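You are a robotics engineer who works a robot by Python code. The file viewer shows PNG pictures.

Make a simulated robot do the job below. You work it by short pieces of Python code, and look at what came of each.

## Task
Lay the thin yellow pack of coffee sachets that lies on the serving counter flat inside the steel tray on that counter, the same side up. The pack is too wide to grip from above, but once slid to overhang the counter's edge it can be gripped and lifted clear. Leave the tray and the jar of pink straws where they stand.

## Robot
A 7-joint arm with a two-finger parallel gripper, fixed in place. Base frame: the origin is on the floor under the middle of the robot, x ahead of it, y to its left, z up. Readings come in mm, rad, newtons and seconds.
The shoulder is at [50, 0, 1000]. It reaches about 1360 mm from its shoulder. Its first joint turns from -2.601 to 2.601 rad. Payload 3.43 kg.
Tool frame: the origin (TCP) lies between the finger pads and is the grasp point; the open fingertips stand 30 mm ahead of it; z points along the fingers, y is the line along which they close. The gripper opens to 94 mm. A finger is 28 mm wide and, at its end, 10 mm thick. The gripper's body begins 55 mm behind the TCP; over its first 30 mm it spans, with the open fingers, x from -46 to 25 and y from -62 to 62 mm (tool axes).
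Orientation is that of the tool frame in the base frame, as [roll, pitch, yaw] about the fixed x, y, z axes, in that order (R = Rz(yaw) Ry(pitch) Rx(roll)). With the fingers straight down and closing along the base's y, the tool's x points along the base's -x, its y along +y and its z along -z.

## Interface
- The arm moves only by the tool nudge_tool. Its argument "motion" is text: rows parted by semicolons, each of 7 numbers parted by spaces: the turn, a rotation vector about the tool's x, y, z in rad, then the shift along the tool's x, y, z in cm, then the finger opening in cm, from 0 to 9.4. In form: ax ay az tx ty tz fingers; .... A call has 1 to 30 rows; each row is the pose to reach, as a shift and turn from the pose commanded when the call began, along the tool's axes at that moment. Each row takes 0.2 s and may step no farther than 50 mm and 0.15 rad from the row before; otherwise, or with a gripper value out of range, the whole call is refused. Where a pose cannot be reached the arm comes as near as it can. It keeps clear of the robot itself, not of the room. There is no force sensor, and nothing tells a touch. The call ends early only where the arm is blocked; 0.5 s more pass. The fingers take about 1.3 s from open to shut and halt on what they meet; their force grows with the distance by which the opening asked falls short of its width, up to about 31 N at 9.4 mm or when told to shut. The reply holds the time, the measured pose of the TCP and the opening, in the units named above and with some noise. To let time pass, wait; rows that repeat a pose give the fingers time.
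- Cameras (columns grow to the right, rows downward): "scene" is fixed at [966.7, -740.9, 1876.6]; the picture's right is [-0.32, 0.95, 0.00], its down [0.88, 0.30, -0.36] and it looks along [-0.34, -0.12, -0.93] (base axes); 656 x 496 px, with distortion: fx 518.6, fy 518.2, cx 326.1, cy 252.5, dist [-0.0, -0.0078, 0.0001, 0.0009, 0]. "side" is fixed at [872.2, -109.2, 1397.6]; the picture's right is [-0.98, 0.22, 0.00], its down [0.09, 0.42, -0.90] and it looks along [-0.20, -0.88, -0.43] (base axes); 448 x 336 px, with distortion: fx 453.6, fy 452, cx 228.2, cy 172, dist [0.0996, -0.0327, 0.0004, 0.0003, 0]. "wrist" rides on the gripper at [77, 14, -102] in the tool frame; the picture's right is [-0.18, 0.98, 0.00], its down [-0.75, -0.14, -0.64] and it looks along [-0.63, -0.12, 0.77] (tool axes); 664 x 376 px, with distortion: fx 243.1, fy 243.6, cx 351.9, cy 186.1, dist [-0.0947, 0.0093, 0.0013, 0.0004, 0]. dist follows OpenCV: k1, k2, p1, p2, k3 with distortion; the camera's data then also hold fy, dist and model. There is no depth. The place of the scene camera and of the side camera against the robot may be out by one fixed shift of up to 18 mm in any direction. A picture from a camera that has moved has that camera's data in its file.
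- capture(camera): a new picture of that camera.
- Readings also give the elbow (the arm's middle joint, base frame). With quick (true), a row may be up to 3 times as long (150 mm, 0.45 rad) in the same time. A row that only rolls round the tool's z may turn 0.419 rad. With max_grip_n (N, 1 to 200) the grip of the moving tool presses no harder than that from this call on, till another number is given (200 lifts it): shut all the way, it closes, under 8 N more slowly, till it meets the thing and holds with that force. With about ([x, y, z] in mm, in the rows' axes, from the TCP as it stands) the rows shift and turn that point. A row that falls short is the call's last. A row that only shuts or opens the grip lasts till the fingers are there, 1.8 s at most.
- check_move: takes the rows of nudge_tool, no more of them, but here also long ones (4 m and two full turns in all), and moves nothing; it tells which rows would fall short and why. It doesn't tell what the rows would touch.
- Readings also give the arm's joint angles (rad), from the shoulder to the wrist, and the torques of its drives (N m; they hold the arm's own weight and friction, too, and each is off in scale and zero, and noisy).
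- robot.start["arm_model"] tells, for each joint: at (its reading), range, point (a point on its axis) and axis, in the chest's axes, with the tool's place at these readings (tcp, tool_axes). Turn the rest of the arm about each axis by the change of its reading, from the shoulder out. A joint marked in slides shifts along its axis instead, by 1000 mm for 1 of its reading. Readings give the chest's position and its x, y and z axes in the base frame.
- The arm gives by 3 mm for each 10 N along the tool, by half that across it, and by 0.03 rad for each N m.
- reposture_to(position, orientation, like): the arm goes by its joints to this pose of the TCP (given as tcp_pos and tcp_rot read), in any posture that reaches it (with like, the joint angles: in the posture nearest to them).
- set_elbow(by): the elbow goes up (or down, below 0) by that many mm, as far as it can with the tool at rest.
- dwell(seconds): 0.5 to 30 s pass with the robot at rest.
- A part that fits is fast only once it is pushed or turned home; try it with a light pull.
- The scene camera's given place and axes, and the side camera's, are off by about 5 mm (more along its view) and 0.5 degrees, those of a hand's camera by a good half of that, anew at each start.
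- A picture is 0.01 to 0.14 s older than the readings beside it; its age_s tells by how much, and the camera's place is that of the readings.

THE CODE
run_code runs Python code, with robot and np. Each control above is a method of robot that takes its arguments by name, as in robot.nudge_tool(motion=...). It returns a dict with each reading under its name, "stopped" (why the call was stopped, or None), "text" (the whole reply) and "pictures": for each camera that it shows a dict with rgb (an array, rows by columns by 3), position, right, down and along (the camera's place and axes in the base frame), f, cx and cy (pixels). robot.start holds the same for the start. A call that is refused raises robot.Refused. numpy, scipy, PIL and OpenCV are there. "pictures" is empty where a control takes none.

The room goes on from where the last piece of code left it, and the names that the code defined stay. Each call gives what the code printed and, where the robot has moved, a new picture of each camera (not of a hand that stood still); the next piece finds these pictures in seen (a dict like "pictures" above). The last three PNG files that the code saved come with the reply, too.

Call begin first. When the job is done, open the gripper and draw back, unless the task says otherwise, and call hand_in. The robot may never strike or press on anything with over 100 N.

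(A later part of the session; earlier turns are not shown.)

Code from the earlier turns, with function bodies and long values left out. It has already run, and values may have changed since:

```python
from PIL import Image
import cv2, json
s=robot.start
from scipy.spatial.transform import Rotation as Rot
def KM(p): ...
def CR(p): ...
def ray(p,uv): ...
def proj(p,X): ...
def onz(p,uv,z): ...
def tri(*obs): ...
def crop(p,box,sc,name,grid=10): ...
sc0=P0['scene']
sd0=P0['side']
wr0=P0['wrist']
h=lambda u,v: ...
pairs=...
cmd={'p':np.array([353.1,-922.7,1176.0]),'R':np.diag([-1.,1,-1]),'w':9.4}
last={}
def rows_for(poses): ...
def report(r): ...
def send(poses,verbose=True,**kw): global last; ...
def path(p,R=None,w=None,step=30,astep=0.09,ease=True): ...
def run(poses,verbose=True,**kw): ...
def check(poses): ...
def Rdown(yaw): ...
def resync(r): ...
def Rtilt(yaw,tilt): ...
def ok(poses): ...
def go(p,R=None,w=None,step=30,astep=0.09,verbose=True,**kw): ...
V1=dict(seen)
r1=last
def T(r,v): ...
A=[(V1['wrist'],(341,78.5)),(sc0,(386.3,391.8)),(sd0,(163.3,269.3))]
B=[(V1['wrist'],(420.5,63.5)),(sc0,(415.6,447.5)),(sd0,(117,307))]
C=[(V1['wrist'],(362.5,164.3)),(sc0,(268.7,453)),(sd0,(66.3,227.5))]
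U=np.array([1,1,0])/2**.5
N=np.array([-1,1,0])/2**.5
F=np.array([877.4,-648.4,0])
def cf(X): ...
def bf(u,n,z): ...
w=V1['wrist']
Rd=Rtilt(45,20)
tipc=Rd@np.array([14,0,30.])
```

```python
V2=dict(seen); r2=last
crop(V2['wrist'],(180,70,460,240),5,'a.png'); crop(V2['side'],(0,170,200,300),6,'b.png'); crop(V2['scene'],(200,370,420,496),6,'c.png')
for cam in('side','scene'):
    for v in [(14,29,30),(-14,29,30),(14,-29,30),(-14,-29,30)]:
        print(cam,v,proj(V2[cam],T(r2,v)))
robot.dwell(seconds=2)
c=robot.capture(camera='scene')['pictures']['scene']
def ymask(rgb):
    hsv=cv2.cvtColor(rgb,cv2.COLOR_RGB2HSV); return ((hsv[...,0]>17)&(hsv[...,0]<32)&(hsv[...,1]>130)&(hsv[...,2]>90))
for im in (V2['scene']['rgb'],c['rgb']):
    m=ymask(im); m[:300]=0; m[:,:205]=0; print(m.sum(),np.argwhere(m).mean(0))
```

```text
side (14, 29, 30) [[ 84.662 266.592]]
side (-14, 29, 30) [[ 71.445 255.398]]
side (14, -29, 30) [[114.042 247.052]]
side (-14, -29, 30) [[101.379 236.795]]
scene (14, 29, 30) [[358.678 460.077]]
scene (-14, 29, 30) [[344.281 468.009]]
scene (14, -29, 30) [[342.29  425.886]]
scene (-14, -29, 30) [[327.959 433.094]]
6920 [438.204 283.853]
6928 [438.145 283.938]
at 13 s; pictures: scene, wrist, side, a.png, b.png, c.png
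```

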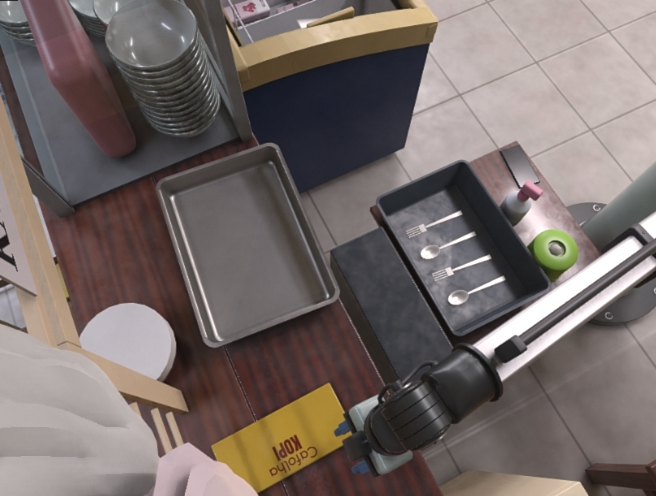

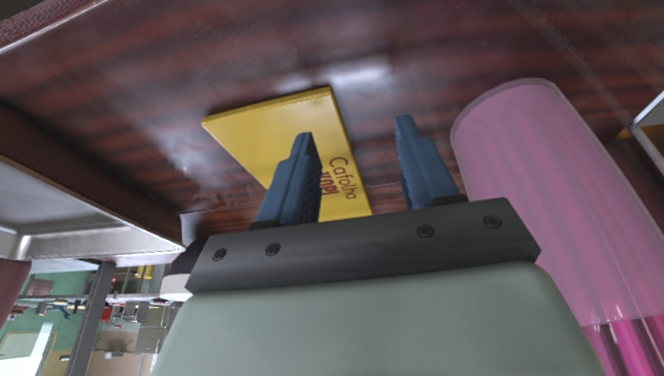

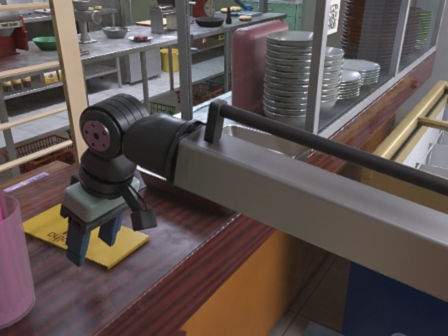

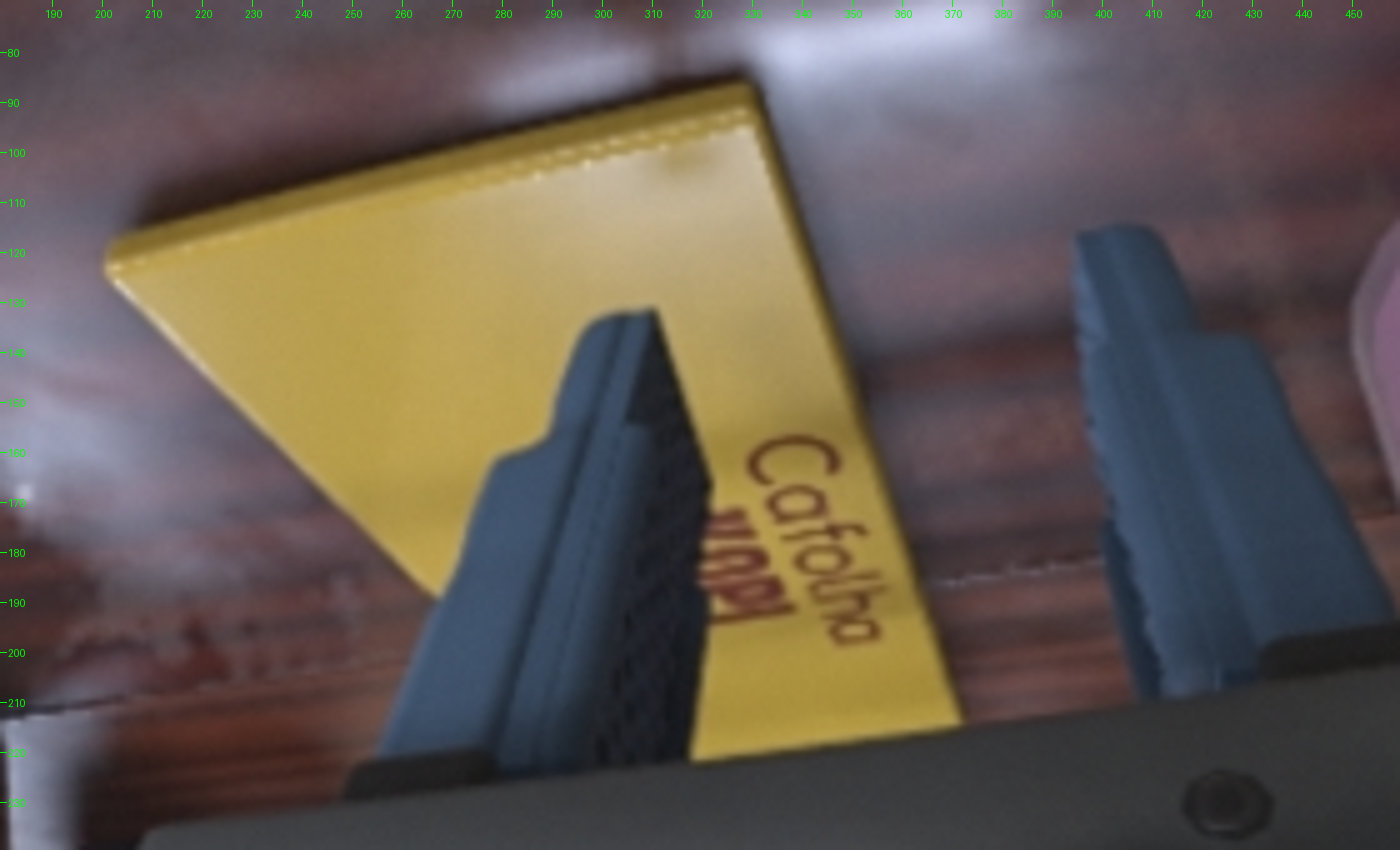

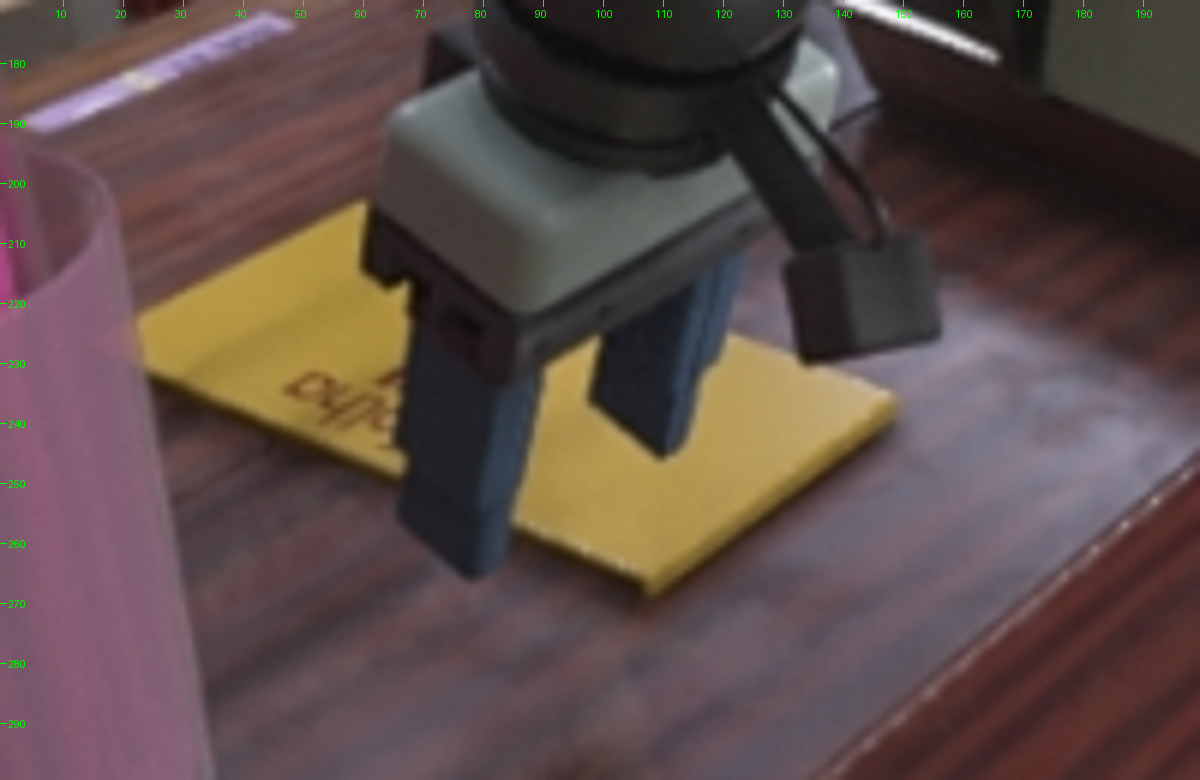

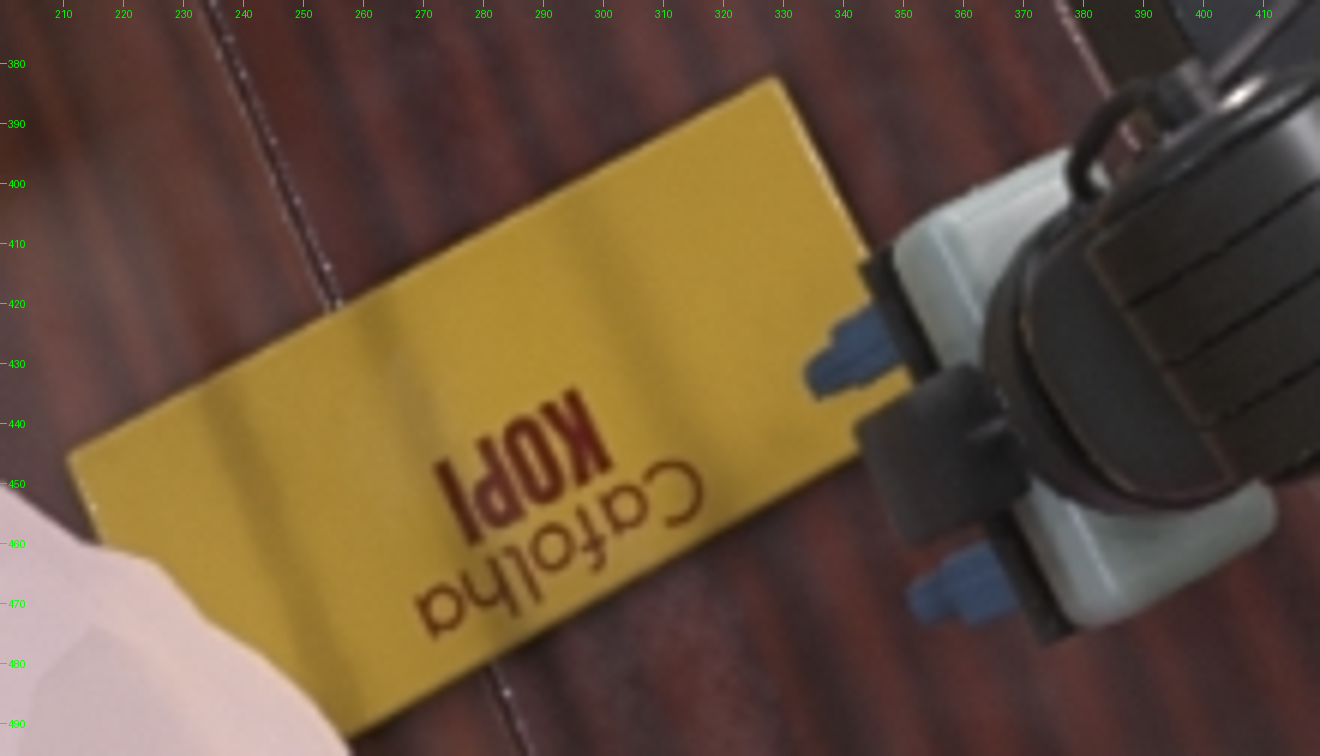

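```python
w2,s2,c2=V2['wrist'],V2['side'],V2['scene']
A=[(w2,(201,124)),(c2,(328.7,381.7)),(s2,(148.8,235.7))]
B=[(w2,(330,94)),(s2,(108,265.5))]
print(cf(tri(*A)[0]),tri(*A)[1],cf(tri(A[0],A[2])[0]),cf(tri(*B)[0]),tri(*B)[1])
for z in (955,959,963):
    Q=[cf(onz(w2,uv,z)) for uv in [(201,124),(330,94),(371,214),(266,189)]]
    print(z,Q,np.linalg.norm(Q[0]-Q[1]))
for uv in [(328.7,381.7),(210.5,445.5),(342,445),(258,492)]: print('scene new',cf(onz(c2,uv,962)))
for uv in [(386.3,391.8),(268.7,453),(415.6,447.5)]: print('scene old',cf(onz(sc0,uv,962)))
print('jar',[cf(onz(w2,uv,953)) for uv in [(451,135),(460,108),(485,88),(520,78),(550,82)]])
print('edge',[cf(onz(w2,uv,953)) for uv in [(0,50),(50,26),(100,5)]])
```

```text
[-100.892  -76.103  964.282] [4.5, 5.4, 2.5] [-81.914 -62.334 980.665] [ -6.191 -75.253 965.078] [1.1, 1.1]
955 [array([-103.902,  -83.278,  955.   ]), array([ -8.261, -81.863, 955.   ]), array([  -3.59 , -283.274,  955.   ]), array([-102.882, -182.022,  955.   ])] 95.65102813141404
959 [array([-100.179,  -80.081,  959.   ]), array([ -7.529, -78.71 , 959.   ]), array([  -3.005, -273.823,  959.   ]), array([ -99.191, -175.736,  959.   ])] 92.65959644630344
963 [array([-96.456, -76.884, 963.   ]), array([ -6.798, -75.557, 963.   ]), array([  -2.419, -264.371,  963.   ]), array([ -95.5  , -169.451,  963.   ])] 89.66816476119284
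scene new [-105.336  -72.518  962.   ]
scene new [ -99.639 -293.84   962.   ]
scene new [ -3.87  -98.551 962.   ]
scene new [  -0.587 -251.568  962.   ]
scene old [-46.389   8.332 962.   ]
scene old [ -46.362 -212.255  962.   ]
scene old [ 53.476   8.523 962.   ]
jar [array([  78.886, -145.431,  953.   ]), array([  80.627, -115.665,  953.   ]), array([  94.914, -100.125,  953.   ]), array([117.721, -95.602, 953.   ]), array([ 142.306, -102.522,  953.   ])]
edge [array([-177.774,    1.016,  953.   ]), array([-136.027,    1.063,  953.   ]), array([-101.426,   -0.381,  953.   ])]
at 13 s; pictures: none, as the robot has not moved
```

```python
Rd=Rtilt(45,25); tipc=Rd@np.array([12,0,30.])
go(bf(-55,-163,985)-tipc,Rd,5.0,step=15)
go(bf(-55,-163,970)-tipc,Rd,5.0,step=5)
```

```text
t 15.1 tcp [952.6, -801.3, 1019.0] err [ 0.107 -0.026  1.739] roterr [-0.002 -0.002 -0.002] open 49.5 stopped None
   q [0.721, 1.747, 0.302, 0.339, -0.03, -1.309, 0.066] tau [-2.51, 37.61, 6.24, 3.99, -0.06, 0.59, -0.11]
t 16.4 tcp [953.0, -800.9, 1006.0] err [0.507 0.374 3.739] roterr [-0.002 -0.002 -0.002] open 49.5 stopped None
   q [0.721, 1.735, 0.3, 0.337, -0.03, -1.297, 0.066] tau [-3.23, 36.64, 4.3, 4.58, -0.22, 0.33, -0.21]
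at 16 s; pictures: scene, wrist, side
```

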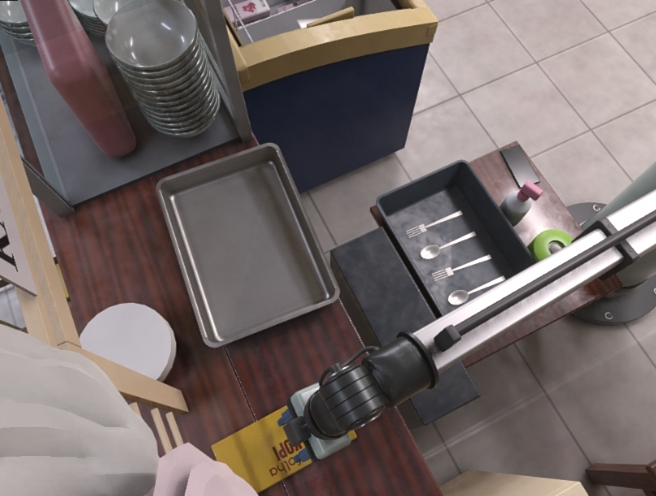

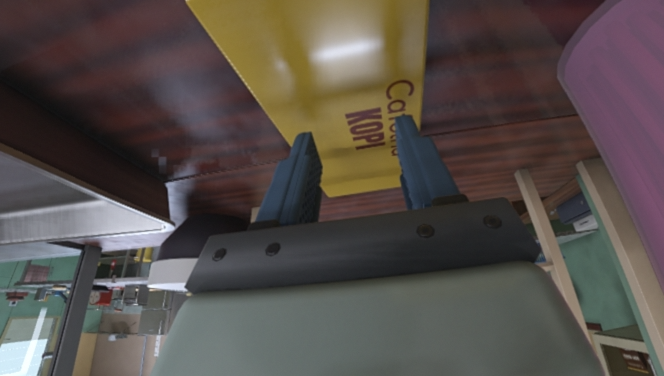

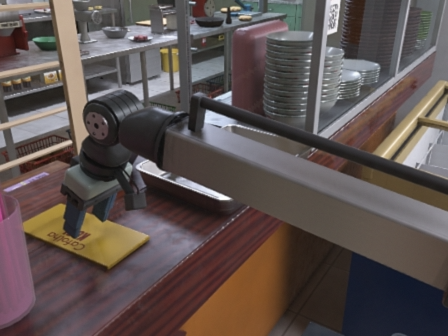

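```python
def rd(n=1):
    rs=[robot.dwell(seconds=0.5) for _ in range(n)]
    return np.mean([r['tcp_pos'] for r in rs],0),np.mean([r['joint torques'] for r in rs],0),rs[-1]
p,t,_=rd(3); print('rest',p-cmd['p'],t)
tb=t
for z in (968,966,964,962,960):
    r=go(bf(-55,-163,z)-tipc,Rd,verbose=False)
    p,t,r=rd(2); print(z,'tipz',round((p+tipc)[2],1),'err',p-cmd['p'],'tau',t,r['tcp_rot'])
    if t[1]<tb[1]-6: break
```

```text
rest [0.507 0.374 3.639] [-2.707 37.363  5.19   4.473 -0.187  0.34  -0.027]
968 tipz 970.3 err [0.007 0.674 2.339] tau [-2.53  37.335  4.44   4.39  -0.18   0.49   0.015] [-3.141, 0.439, 2.354]
966 tipz 969.1 err [ 1.007 -0.726  3.139] tau [-2.885 37.165  4.6    3.985 -0.275  0.445  0.145] [-3.141, 0.439, 2.354]
964 tipz 966.8 err [-0.593  0.124  2.839] tau [-2.95  37.035  4.94   4.675 -0.26   0.48  -0.02 ] [-3.141, 0.439, 2.354]
962 tipz 964.9 err [ 0.007 -1.126  2.939] tau [-2.49  36.195  5.39   4.75  -0.15   0.46   0.04 ] [-3.141, 0.439, 2.354]
960 tipz 963.3 err [ 0.607 -0.826  3.339] tau [-2.96  37.71   4.58   4.155 -0.175  0.49  -0.16 ] [-3.141, 0.439, 2.354]
at 25 s; pictures: scene, wrist, side
```

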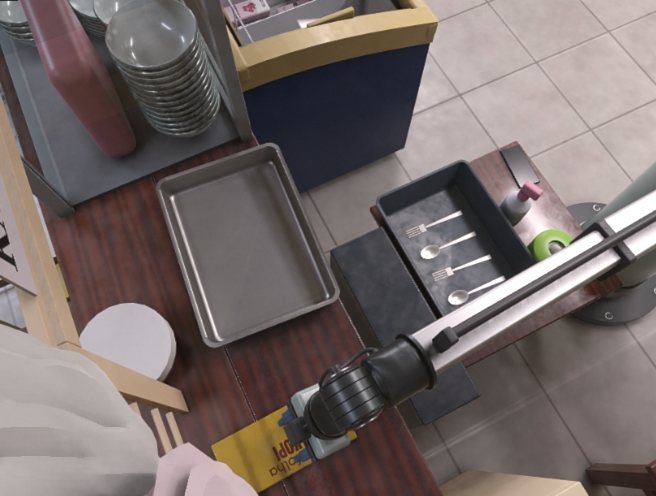

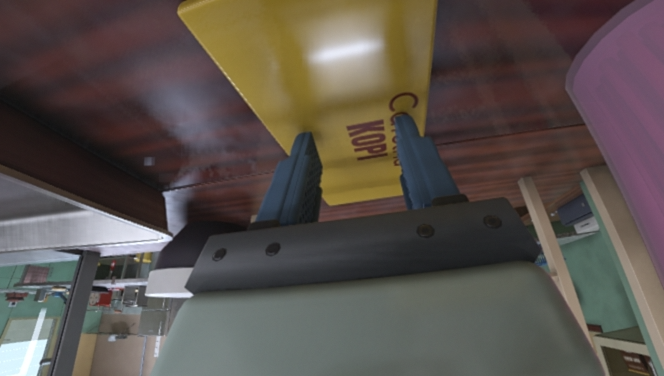

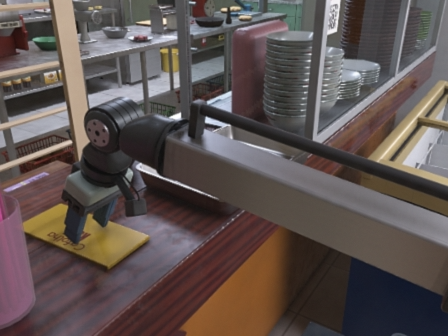

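```python
for z in (958,956,954,952,950,948,946):
    r=go(bf(-55,-163,z)-tipc,Rd,verbose=False)
    p,t,r=rd(2); print(z,'tipz',round((p+tipc)[2],1),'err',p-cmd['p'],'tau',t,r['tcp_rot'])
    if t[1]<37-5: break
zc=z
```

```text
958 tipz 959.9 err [1.107 0.074 1.939] tau [-3.335 37.28   4.5    5.33  -0.255  0.35   0.025] [-3.141, 0.439, 2.354]
956 tipz 958.5 err [1.907 0.574 2.539] tau [-2.8   35.9    4.575  3.69  -0.195  0.275  0.01 ] [-3.141, 0.439, 2.354]
954 tipz 958.4 err [1.907 0.574 4.439] tau [-2.96  32.285  2.9    2.545 -0.31   0.    -0.025] [3.14, 0.441, 2.356]
952 tipz 958.4 err [1.807 0.674 6.439] tau [-2.055 27.94   2.47   2.945 -0.33  -0.385 -0.13 ] [3.14, 0.442, 2.356]
at 31 s; pictures: scene, wrist, side
```

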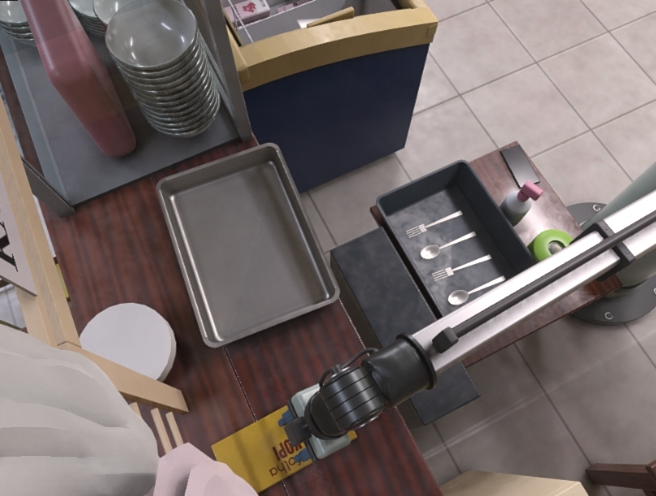

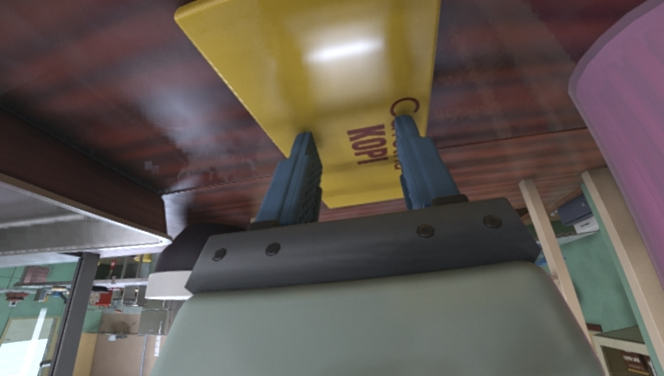

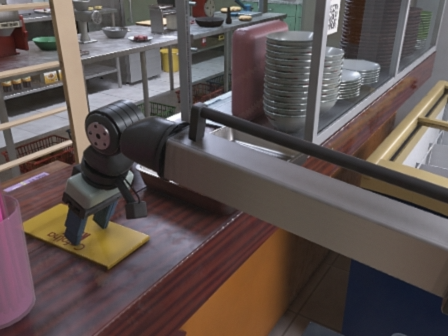

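```python
go(bf(-55,-118,953)-tipc,Rd,step=6)
```

```text
t 33.4 tcp [921.9, -770.3, 990.8] err [ 1.227 -0.845  5.539] roterr [-0.003 -0.005  0.   ] open 49.5 stopped None
   q [0.719, 1.728, 0.278, 0.312, -0.031, -1.286, 0.07] tau [-3.63, 27.14, 3.63, 2.2, -0.11, -0.77, 0.07]
at 33 s; pictures: scene, wrist, side
```

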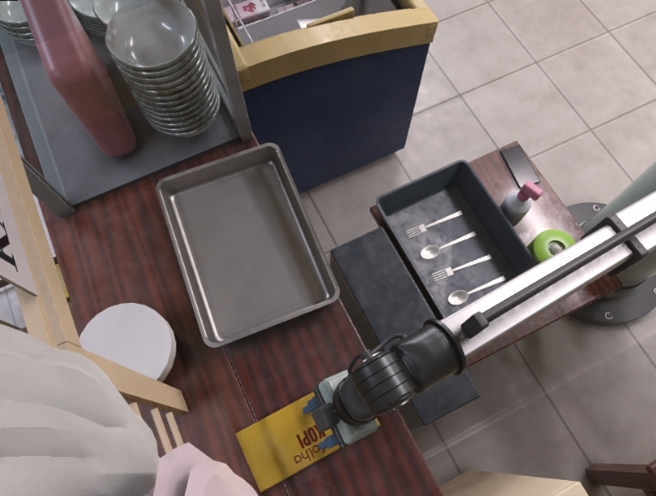

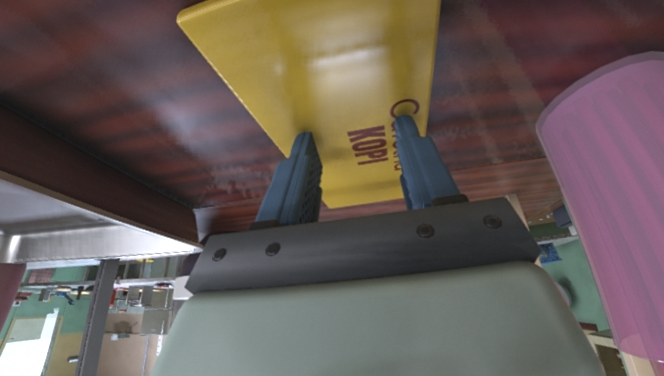

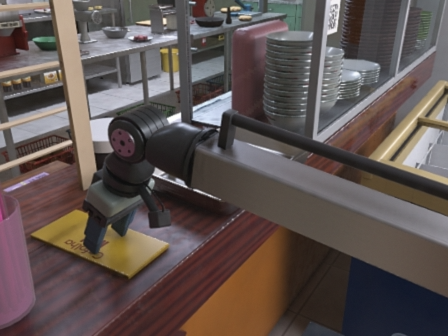

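```python
print(cf(onz(seen['wrist'],(178,21),958.5)))
go(bf(-55,-19,953.5)-tipc,Rd,step=7)
```

```text
[-102.201  -39.907  958.5  ]
t 37.3 tcp [851.1, -698.6, 990.8] err [0.431 0.851 5.039] roterr [-0.006 -0.004 -0.001] open 49.5 stopped None
   q [0.712, 1.744, 0.229, 0.264, -0.033, -1.302, 0.077] tau [-2.66, 23.82, 1.91, 0.55, -0.07, -0.89, -0.1]
at 37 s; pictures: scene, wrist, side
```

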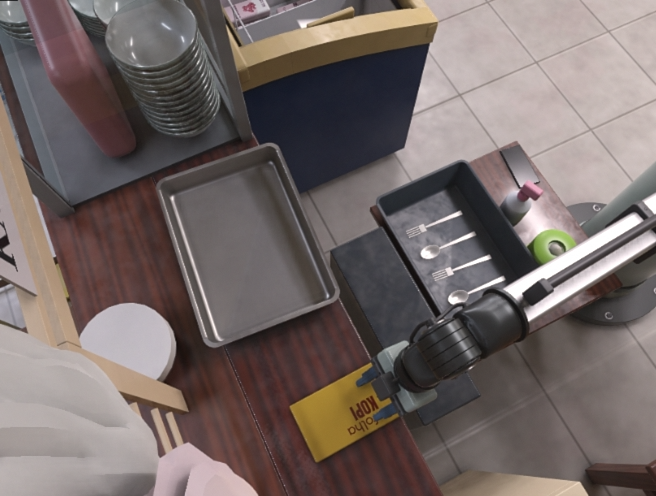

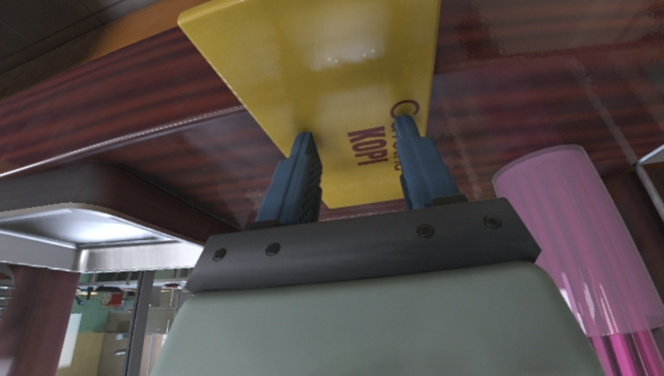

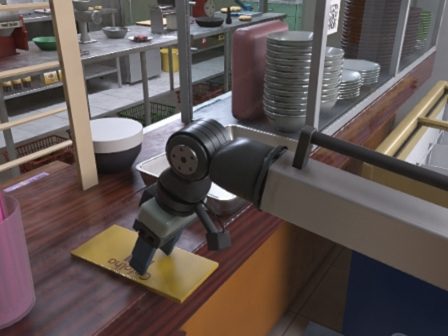

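```python
go(bf(-55,-19,975)-tipc,Rd,step=6)
go(bf(-55,30,1090)-tipc,Rd,step=25)
V3=dict(wrist=robot.capture(camera='wrist')['pictures']['wrist'])
go(bf(-330,40,1130)-tipc,Rtilt(45,15),9.4,step=30)
```

```text
t 38.7 tcp [850.8, -700.3, 1009.4] err [ 0.131 -0.849  2.139] roterr [-0.004 -0.002 -0.003] open 49.5 stopped None
   q [0.712, 1.763, 0.232, 0.265, -0.033, -1.325, 0.075] tau [-3.42, 32.72, 6.43, 6.64, -0.23, 0.35, -0.02]
t 40.6 tcp [817.0, -663.7, 1125.6] err [0.979 1.103 3.339] roterr [-0.004 -0.002 -0.003] open 49.5 stopped None
   q [0.709, 1.888, 0.223, 0.257, -0.033, -1.45, 0.075] tau [-3.47, 30.38, 11.42, 8.95, -0.26, 0.47, -0.08]
t 43.4 tcp [614.5, -852.0, 1164.2] err [0.004 0.186 1.939] roterr [-0.002 -0.005  0.005] open 94.0 stopped None
   q [0.998, 1.923, 0.251, 0.283, 0.058, -1.663, -0.202] tau [-3.35, 32.17, 11.63, 9.55, -0.15, 0.29, 0.11]
at 43 s; pictures: scene, wrist, side
```

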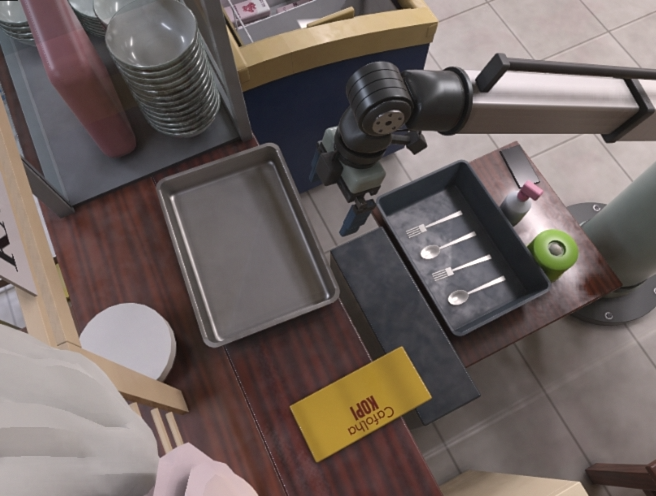

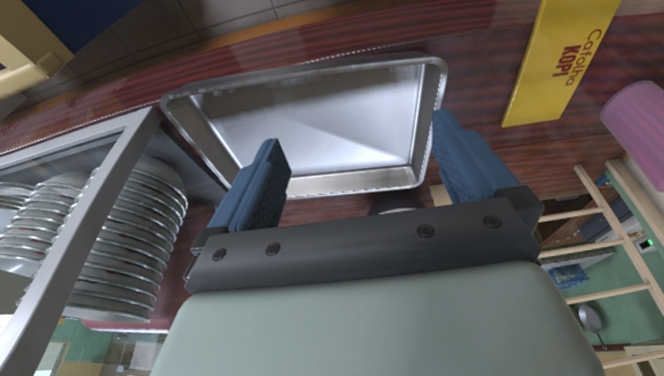

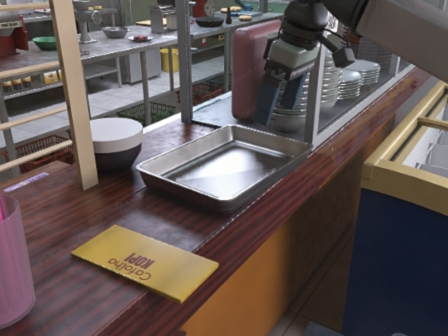

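```python
V4=dict(seen); r4=last
crop(V4['wrist'],(150,40,460,210),5,'a.png'); crop(V4['scene'],(145,130,355,360),5,'b.png'); crop(V4['side'],(60,115,325,310),5,'c.png')
```

```text
at 43 s; pictures: a.png, b.png, c.png
```

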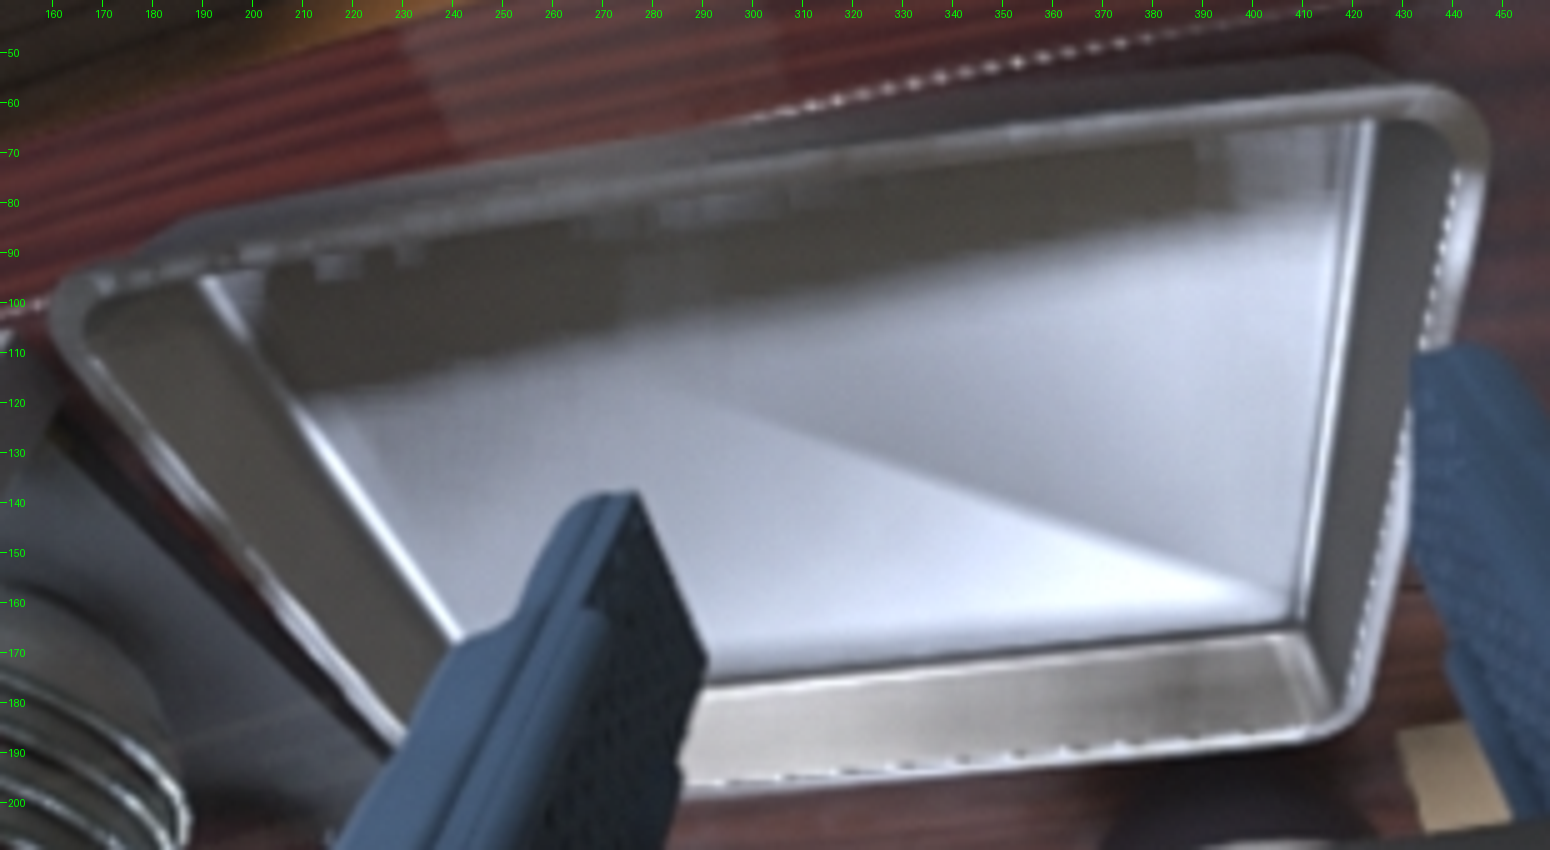

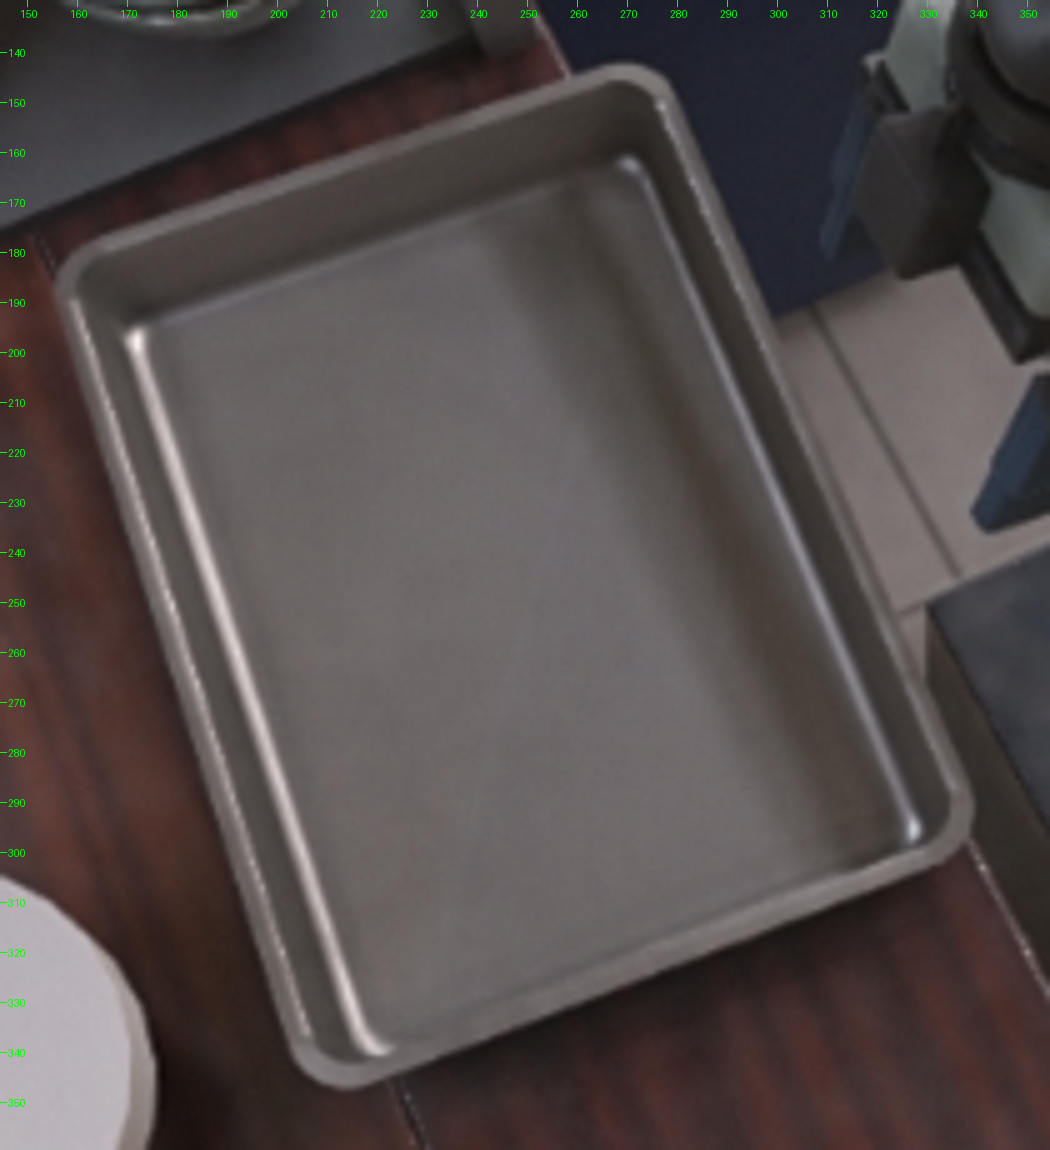

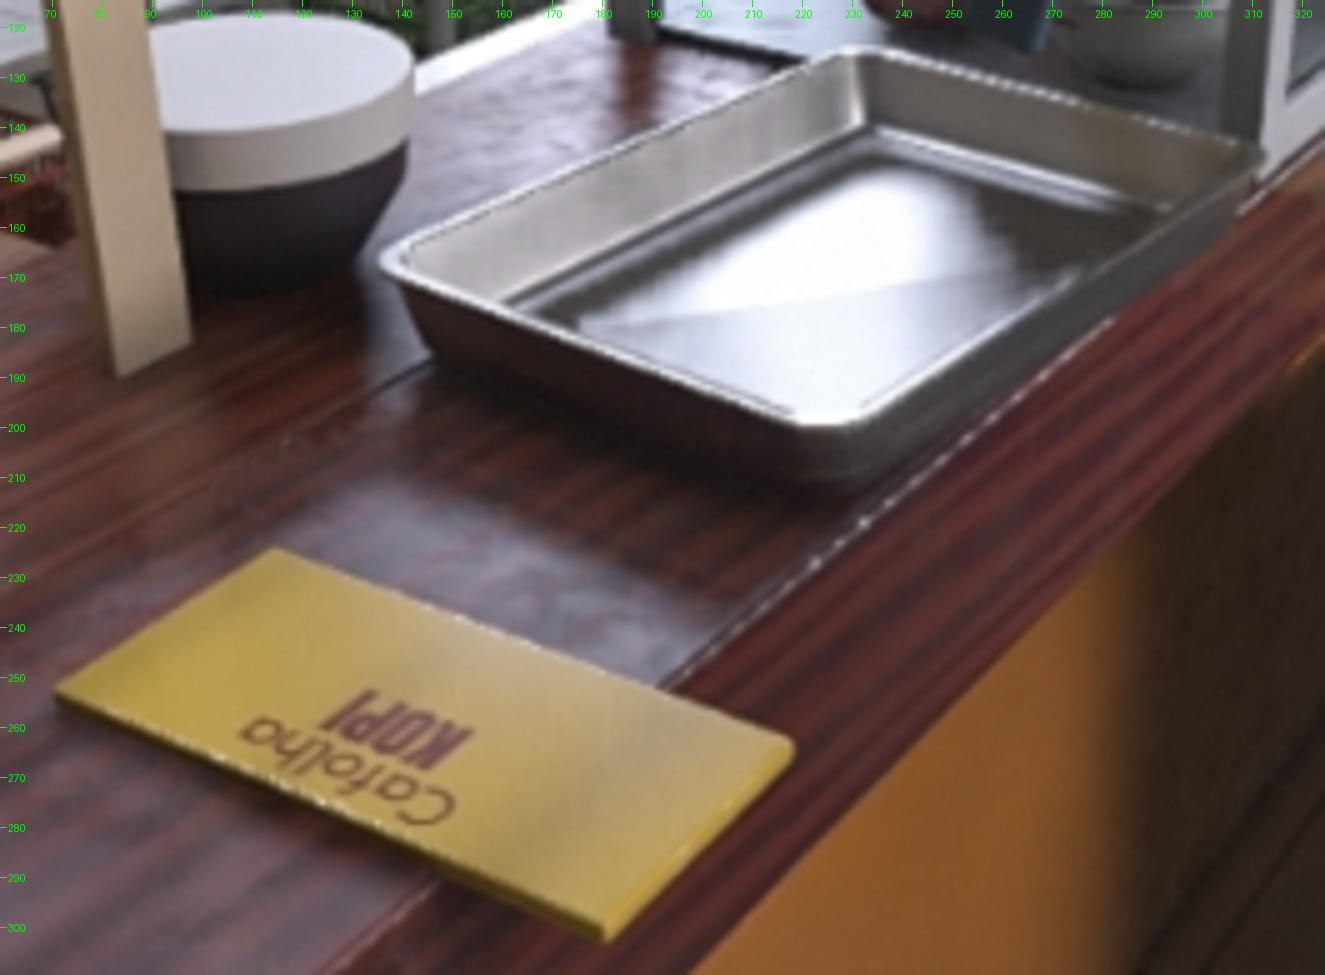

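```python
from scipy.optimize import least_squares
def adj(p,x,wrist=False):
    q=dict(p); M=CR(p); M2=Rot.from_rotvec(x[3:6]).as_matrix()@M
    q['right'],q['down'],q['along']=M2; q['position']=np.array(p['position'])+M.T@x[:3]; return q
cs={'A':(-.5,0),'B':(.5,0),'C':(-.5,-1),'D':(.5,-1)}
def pc(pose,L,W,k,z=958.5):
    a,b=cs[k][0]*W,cs[k][1]*L;c,s_=np.cos(pose[2]),np.sin(pose[2]); return bf(pose[0]+c*a-s_*b,pose[1]+s_*a+c*b,z)
obs=[(0,'scene',sc0,dict(A=(386.3,391.8),B=(415.6,447.5),C=(268.7,453))),(0,'side',sd0,dict(A=(163.3,269.3),B=(117,307),C=(66.3,227.5))),
(0,'wrist',V1['wrist'],dict(A=(341,78.5),B=(420.5,63.5),D=(412.3,156.3),C=(362.5,164.3))),
(1,'scene',c2,dict(A=(328.7,381.7),C=(210.5,445.5))),(1,'side',s2,dict(A=(148.8,235.7),B=(108,265.5))),(1,'wrist',w2,dict(A=(201,124),B=(330,94))),
(2,'scene',V4['scene'],dict(A=(402,347),B=(431,398),C=(289.5,406),D=(317,461))),(2,'side',V4['side'],dict(A=(218.3,262.5),B=(180.5,299.5),C=(114,223.8),D=(70.3,252.5))),(2,'wrist',V4['wrist'],dict(C=(501,126),D=(559,118)))]
fobs=[('scene',V1['scene'],r1,(-1,52),(466.5,403.5)),('scene',V1['scene'],r1,(-1,-52),(427,336)),('scene',c2,r2,(-1,30),(352,470)),('scene',c2,r2,(-1,-30),(335,433)),
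('side',V1['side'],r1,(1,56),(177.5,221.5)),('side',V1['side'],r1,(-1,56),(161,209)),('side',V1['side'],r1,(1,-47),(225,187.5)),('side',V1['side'],r1,(-1,-47),(210.5,176.5)),
('side',s2,r2,(1,34),(78,265.5)),('side',s2,r2,(-1,34),(66,256)),('side',s2,r2,(1,-25),(110,246)),('side',s2,r2,(-1,-25),(98,236)),
('wrist',V1['wrist'],r1,(1,47),(431.5,110.5)),('wrist',V1['wrist'],r1,(1,-47),(277,137.8)),('wrist',V1['wrist'],r1,(-1,-47),(291,171)),('wrist',w2,r2,(1,25),(394.5,116)),('wrist',w2,r2,(1,-25),(310.5,131)),('wrist',w2,r2,(-1,-25),(322,167))]
ix={'scene':0,'side':6,'wrist':12}
def res(x):
    o=[];L,W,fw=x[18:21]
    for i,cam,p,d in obs:
        q=adj(p,x[ix[cam]:ix[cam]+6])
        for k,uv in d.items(): o+=list(proj(q,pc(x[21+3*i:24+3*i],L,W,k))[0]-uv)
    for cam,p,r,(sx,y),uv in fobs:
        q=adj(p,x[ix[cam]:ix[cam]+6]); o+=list((proj(q,T(r,(sx*fw,y,30)))[0]-uv)/1.5)
    o+=list(x[0:3]/12)+list(x[3:6]/.009)+list(x[6:9]/12)+list(x[9:12]/.009)+list(x[12:15]/3)+list(x[15:18]/.005)
    return np.array(o)
x0=np.r_[np.zeros(18),220,100,12,0,0,0,-55,-84,0,-55,60,0]
sol=least_squares(res,x0,x_scale='jac'); X=sol.x
print(X[:6],X[6:12],X[12:18],X[18:21],X[21:].reshape(3,3),np.sqrt(np.mean(sol.fun**2)))
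def cal(p,cam): return adj(p,X[ix[cam]:ix[cam]+6])
S,D_,W_=cal(V4['scene'],'scene'),cal(V4['side'],'side'),cal(V4['wrist'],'wrist')
for nm,o in {'floor c4':[(S,(171.5,197)),(D_,(233,141))],'floor c3':[(S,(218.5,338.5)),(W_,(409,165))],'rim c4':[(S,(157,183)),(D_,(231,124))],'rim c3':[(S,(209,346)),(D_,(135.5,167)),(W_,(420,186))],'rim c2':[(S,(338,297)),(D_,(225,200.5)),(W_,(444,60))],'rim c1':[(S,(275,143.5)),(D_,(312,145.5)),(W_,(160,99))]}.items():
    Xp,e=tri(*o); print(nm,cf(Xp),e)
for uv in [(171.5,197),(270,162),(327,296),(218.5,338.5)]: print('floor',cf(onz(S,uv,958)))
for uv in [(157,183),(275,143.5),(338,297),(209,346),(270,327.5),(270,323)]: print('rim',cf(onz(S,uv,996)))
print('edge',[cf(onz(D_,uv,952.5)) for uv in [(200,246.5),(232,219),(282,179),(92,335)]],[cf(onz(S,uv,952.5)) for uv in [(345,312),(375,370),(438,490)]])
```

```text
[-9.37   3.522 16.507  0.001  0.001  0.   ] [-2.281  5.65   9.493 -0.003 -0.004  0.   ] [-4.202  2.384 -2.581  0.004 -0.005 -0.005] [216.907  97.05   13.225] [[ -1.952  -2.391  -0.002]
 [-59.578 -81.398   0.02 ]
 [-58.313  60.318   0.016]] 0.6066113966141883
floor c4 [-564.885 -198.297  954.148] [2.0, 2.0]
floor c3 [-261.024 -221.658  958.662] [0.6, 0.6]
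rim c4 [-578.513 -211.06   995.112] [0.2, 0.2]
rim c3 [-246.911 -237.563  995.726] [0.4, 1.7, 1.9]
rim c2 [-229.129   -5.14   990.654] [1.1, 1.4, 1.5]
rim c1 [-560.378   23.986  992.718] [1.0, 2.2, 1.6]
floor [-560.92  -199.482  958.   ]
floor [-547.31    4.64  958.  ]
floor [-246.746  -16.973  958.   ]
floor [-261.782 -221.956  958.   ]
rim [-577.799 -211.096  996.   ]
rim [-558.203   24.386  996.   ]
rim [-226.672   -5.729  996.   ]
rim [-246.426 -237.328  996.   ]
rim [-229.884 -133.068  996.   ]
rim [-236.978 -129.894  996.   ]
edge [array([-133.832,    5.572,  952.5  ]), array([-236.503,    4.422,  952.5  ]), array([-436.196,    8.187,  952.5  ]), array([ 94.391,   2.072, 952.5  ])] [array([-207.07 ,   -0.549,  952.5  ]), array([-92.596,  -1.043, 952.5  ]), array([118.127,  -0.693, 952.5  ])]
at 43 s; pictures: none, as the robot has not moved
```

```python
S0,W0=cal(sc0,'scene'),cal(wr0,'wrist')
for nm,a,b in [('cut tray',(915,668),(990,197)),('cut tray2',(1098,580),(1148,45)),('cut tray3',(755,400),(772,8)),('block',(960,790),(1028,263)),('block2',(662,502),(735,160)),('spoon',(915,595),(968,98))]:
    Xp,e=tri((S0,h(*a)),(W0,h(*b))); print(nm,Xp,cf(Xp),e)
for z in (450,550,650,750,850): print(z,'spray top',onz(S0,(531,190),z),'spray base',onz(S0,(512,215),z),'green',onz(S0,(555,248),z),'table',onz(S0,(621,285),z),'beige',cf(onz(S0,(470,471),z)))
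def fk(q):
    am=s['arm_model'];P=np.array(am['tcp'],float);R=np.array(am['tool_axes'],float).T
    for i in range(6,-1,-1):
        d=q[i]-am['at'][i];ax=np.array(am['axis'][i]);ax=ax/np.linalg.norm(ax);pt=np.array(am['point'][i])
        if am['slides'][i]: P=P+ax*d*1000
        else: M=Rot.from_rotvec(ax*d).as_matrix();P=pt+M@(P-pt);R=M@R
    return P+[0,0,1000],R
def ik(p,R,q0):
    def f(x):
        P,M=fk([x[0],x[1],x[2]/2,x[2]/2,x[3],x[4],x[5]]);return np.r_[P-p,300*Rot.from_matrix(M@R.T).as_rotvec()]
    return least_squares(f,q0).x
def Rside(yaw,pitch):  # fingers point along heading yaw (deg), pitched down; tool y points down
    a,b=np.radians(yaw),np.radians(pitch);z=np.array([np.cos(a)*np.cos(b),np.sin(a)*np.cos(b),-np.sin(b)])
    y=np.array([-np.cos(a)*np.sin(b),-np.sin(a)*np.sin(b),-np.cos(b)]);return np.column_stack([np.cross(y,z),y,z])
q=last['joint angles'];q=np.array([q[0],q[1],q[2]+q[3],*q[4:]])
gy=-45+np.degrees(0.016)
for p,R in [(bf(-150,150,1120),Rside(-80,30)),(bf(-70,130,1020),Rside(-60,10)),(bf(-59,110,955.5),Rside(gy,0)),(bf(-58,55,955.5),Rside(gy,0)),(bf(-58,55,975),Rside(gy,0)),(bf(-100,60,1080),Rside(-65,5)),(bf(-330,-80,1100),Rside(-131,10)),(bf(-340,-80,1028),Rside(-131,20)),(bf(-334,-80,1010),Rside(-131,55))]:
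    q=ik(p,R,q);print(q)
```

```text
cut tray [ 598.001 -531.532  578.562] [-114.927  280.203  578.562] [0.6, 0.6]
cut tray2 [ 409.671 -334.344  575.736] [-108.664  552.806  575.736] [0.8, 0.8]
cut tray3 [ 308.284 -830.285  586.554] [-531.038  273.813  586.554] [3.8, 3.8]
block [ 724.804 -445.64   577.369] [ 35.472 251.274 577.369] [0.4, 0.4]
block2 [ 484.909 -902.977  571.465] [-457.546   97.52   571.465] [1.4, 1.4]
spoon [ 473.437 -540.14   488.813] [-209.094  362.196  488.813] [1.1, 1.1]
450 spray top [  54.154 -399.23   450.   ] spray base [ 156.202 -437.574  450.   ] green [ 221.443 -297.55   450.   ] table [ 274.635 -100.529  450.   ] beige [186.563 168.222 450.   ]
550 spray top [ 118.906 -424.154  550.   ] spray base [ 213.716 -459.778  550.   ] green [ 274.33  -329.686  550.   ] table [ 323.749 -146.639  550.   ] beige [172.703 146.663 550.   ]
650 spray top [ 183.658 -449.078  650.   ] spray base [ 271.23  -481.983  650.   ] green [ 327.217 -361.821  650.   ] table [ 372.864 -192.748  650.   ] beige [158.843 125.105 650.   ]
750 spray top [ 248.41  -474.002  750.   ] spray base [ 328.745 -504.188  750.   ] green [ 380.104 -393.957  750.   ] table [ 421.978 -238.858  750.   ] beige [144.983 103.546 750.   ]
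850 spray top [ 313.162 -498.927  850.   ] spray base [ 386.259 -526.392  850.   ] green [ 432.992 -426.093  850.   ] table [ 471.092 -284.968  850.   ] beige [131.122  81.987 850.   ]
[ 0.685  1.854  0.287 -0.706 -1.059 -0.768]
[ 0.638  1.646  0.233 -1.02  -0.478 -0.53 ]
[ 0.698  1.51   0.238 -2.27  -0.094  0.701]
[ 0.703  1.515  0.293 -2.269 -0.087  0.7  ]
[ 0.703  1.539  0.292 -2.011 -0.074  0.441]
[ 0.667  1.692  0.308 -1.163 -0.511 -0.416]
[ 0.792  1.692  0.618 -1.388 -1.517 -0.132]
[ 0.809  1.657  0.615 -1.214 -1.513 -0.113]
[ 0.869  1.725  0.633 -0.603 -1.61  -0.213]
at 43 s; pictures: none, as the robot has not moved
```

```python
go(bf(-150,150,1120),Rside(-80,30),5.0)
go(bf(-70,150,1020),Rside(-60,10),5.0)
Rg=Rside(gy,0); dg=Rg[:,2]; E=bf(-58.3,60.3,955.3)
go(E-dg*70,Rg,5.0,step=12,astep=0.035)
```

```text
t 47.1 tcp [666.0, -648.1, 1122.3] err [0.732 0.3   2.3  ] roterr [ 0.002  0.    -0.001] open 50.5 stopped None
   q [0.684, 1.857, 0.129, 0.159, -0.703, -1.063, -0.77] tau [-1.49, 25.02, 10.25, 8.05, -0.93, 0.77, 0.06]
t 49.0 tcp [722.8, -592.4, 1021.1] err [ 0.963 -0.569  1.1  ] roterr [-0.001 -0.004  0.002] open 50.5 stopped None
   q [0.635, 1.649, 0.093, 0.12, -1.021, -0.478, -0.529] tau [-1.71, 23.97, 1.85, 1.42, -0.65, 0.75, 0.01]
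t 51.9 tcp [744.7, -599.4, 955.9] err [ 1.446 -1.113  0.6  ] roterr [ 0.002 -0.001  0.   ] open 50.5 stopped None
   q [0.696, 1.51, 0.094, 0.124, -2.265, -0.093, 0.698] tau [-2.99, 24.9, -3.88, -2.31, -0.07, -0.67, -0.16]
at 52 s; pictures: scene, wrist, side
```

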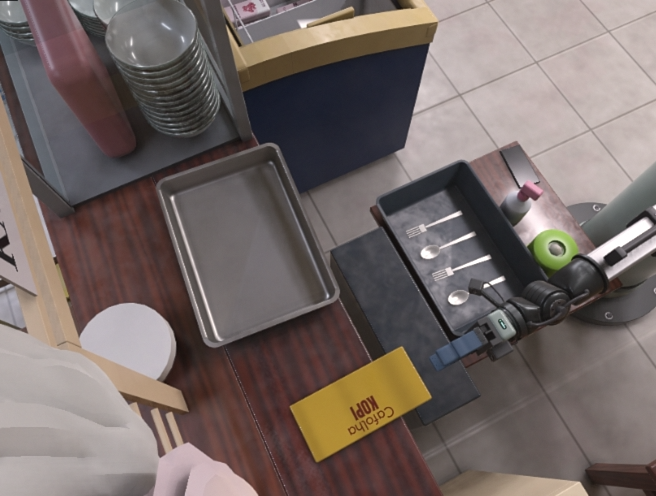

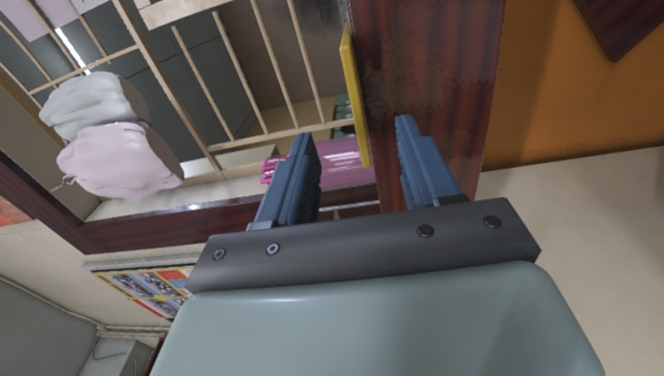

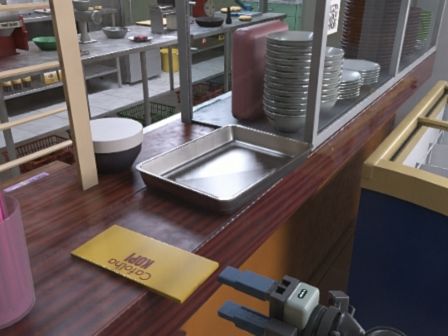

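```python
go(E+dg*5,Rg,5.0,step=8)
V5=dict(wrist=robot.capture(camera='wrist')['pictures']['wrist'],side=robot.capture(camera='side')['pictures']['side']); r5=last
W5=cal(V5['wrist'],'wrist')
for k in 'AB':
    for z in (958.5,952): print(k,z,proj(W5,pc(X[27:30],X[18],X[19],k,z)))
crop(V5['wrist'],(270,20,450,230),5,'a.png'); crop(V5['side'],(130,220,290,336),7,'b.png')
```

```text
t 54.6 tcp [796.3, -651.4, 956.4] err [-0.829 -0.936  1.1  ] roterr [0.004 0.001 0.   ] open 50.5 stopped None
   q [0.703, 1.517, 0.133, 0.161, -2.26, -0.084, 0.693] tau [-2.92, 27.28, -4.01, -1.48, -0.4, -0.8, -0.06]
A 958.5 [[335.943  88.747]]
A 952 [[351.867  85.622]]
B 958.5 [[369.99  238.267]]
B 952 [[379.931 237.002]]
at 55 s; pictures: scene, wrist, side, a.png, b.png
```

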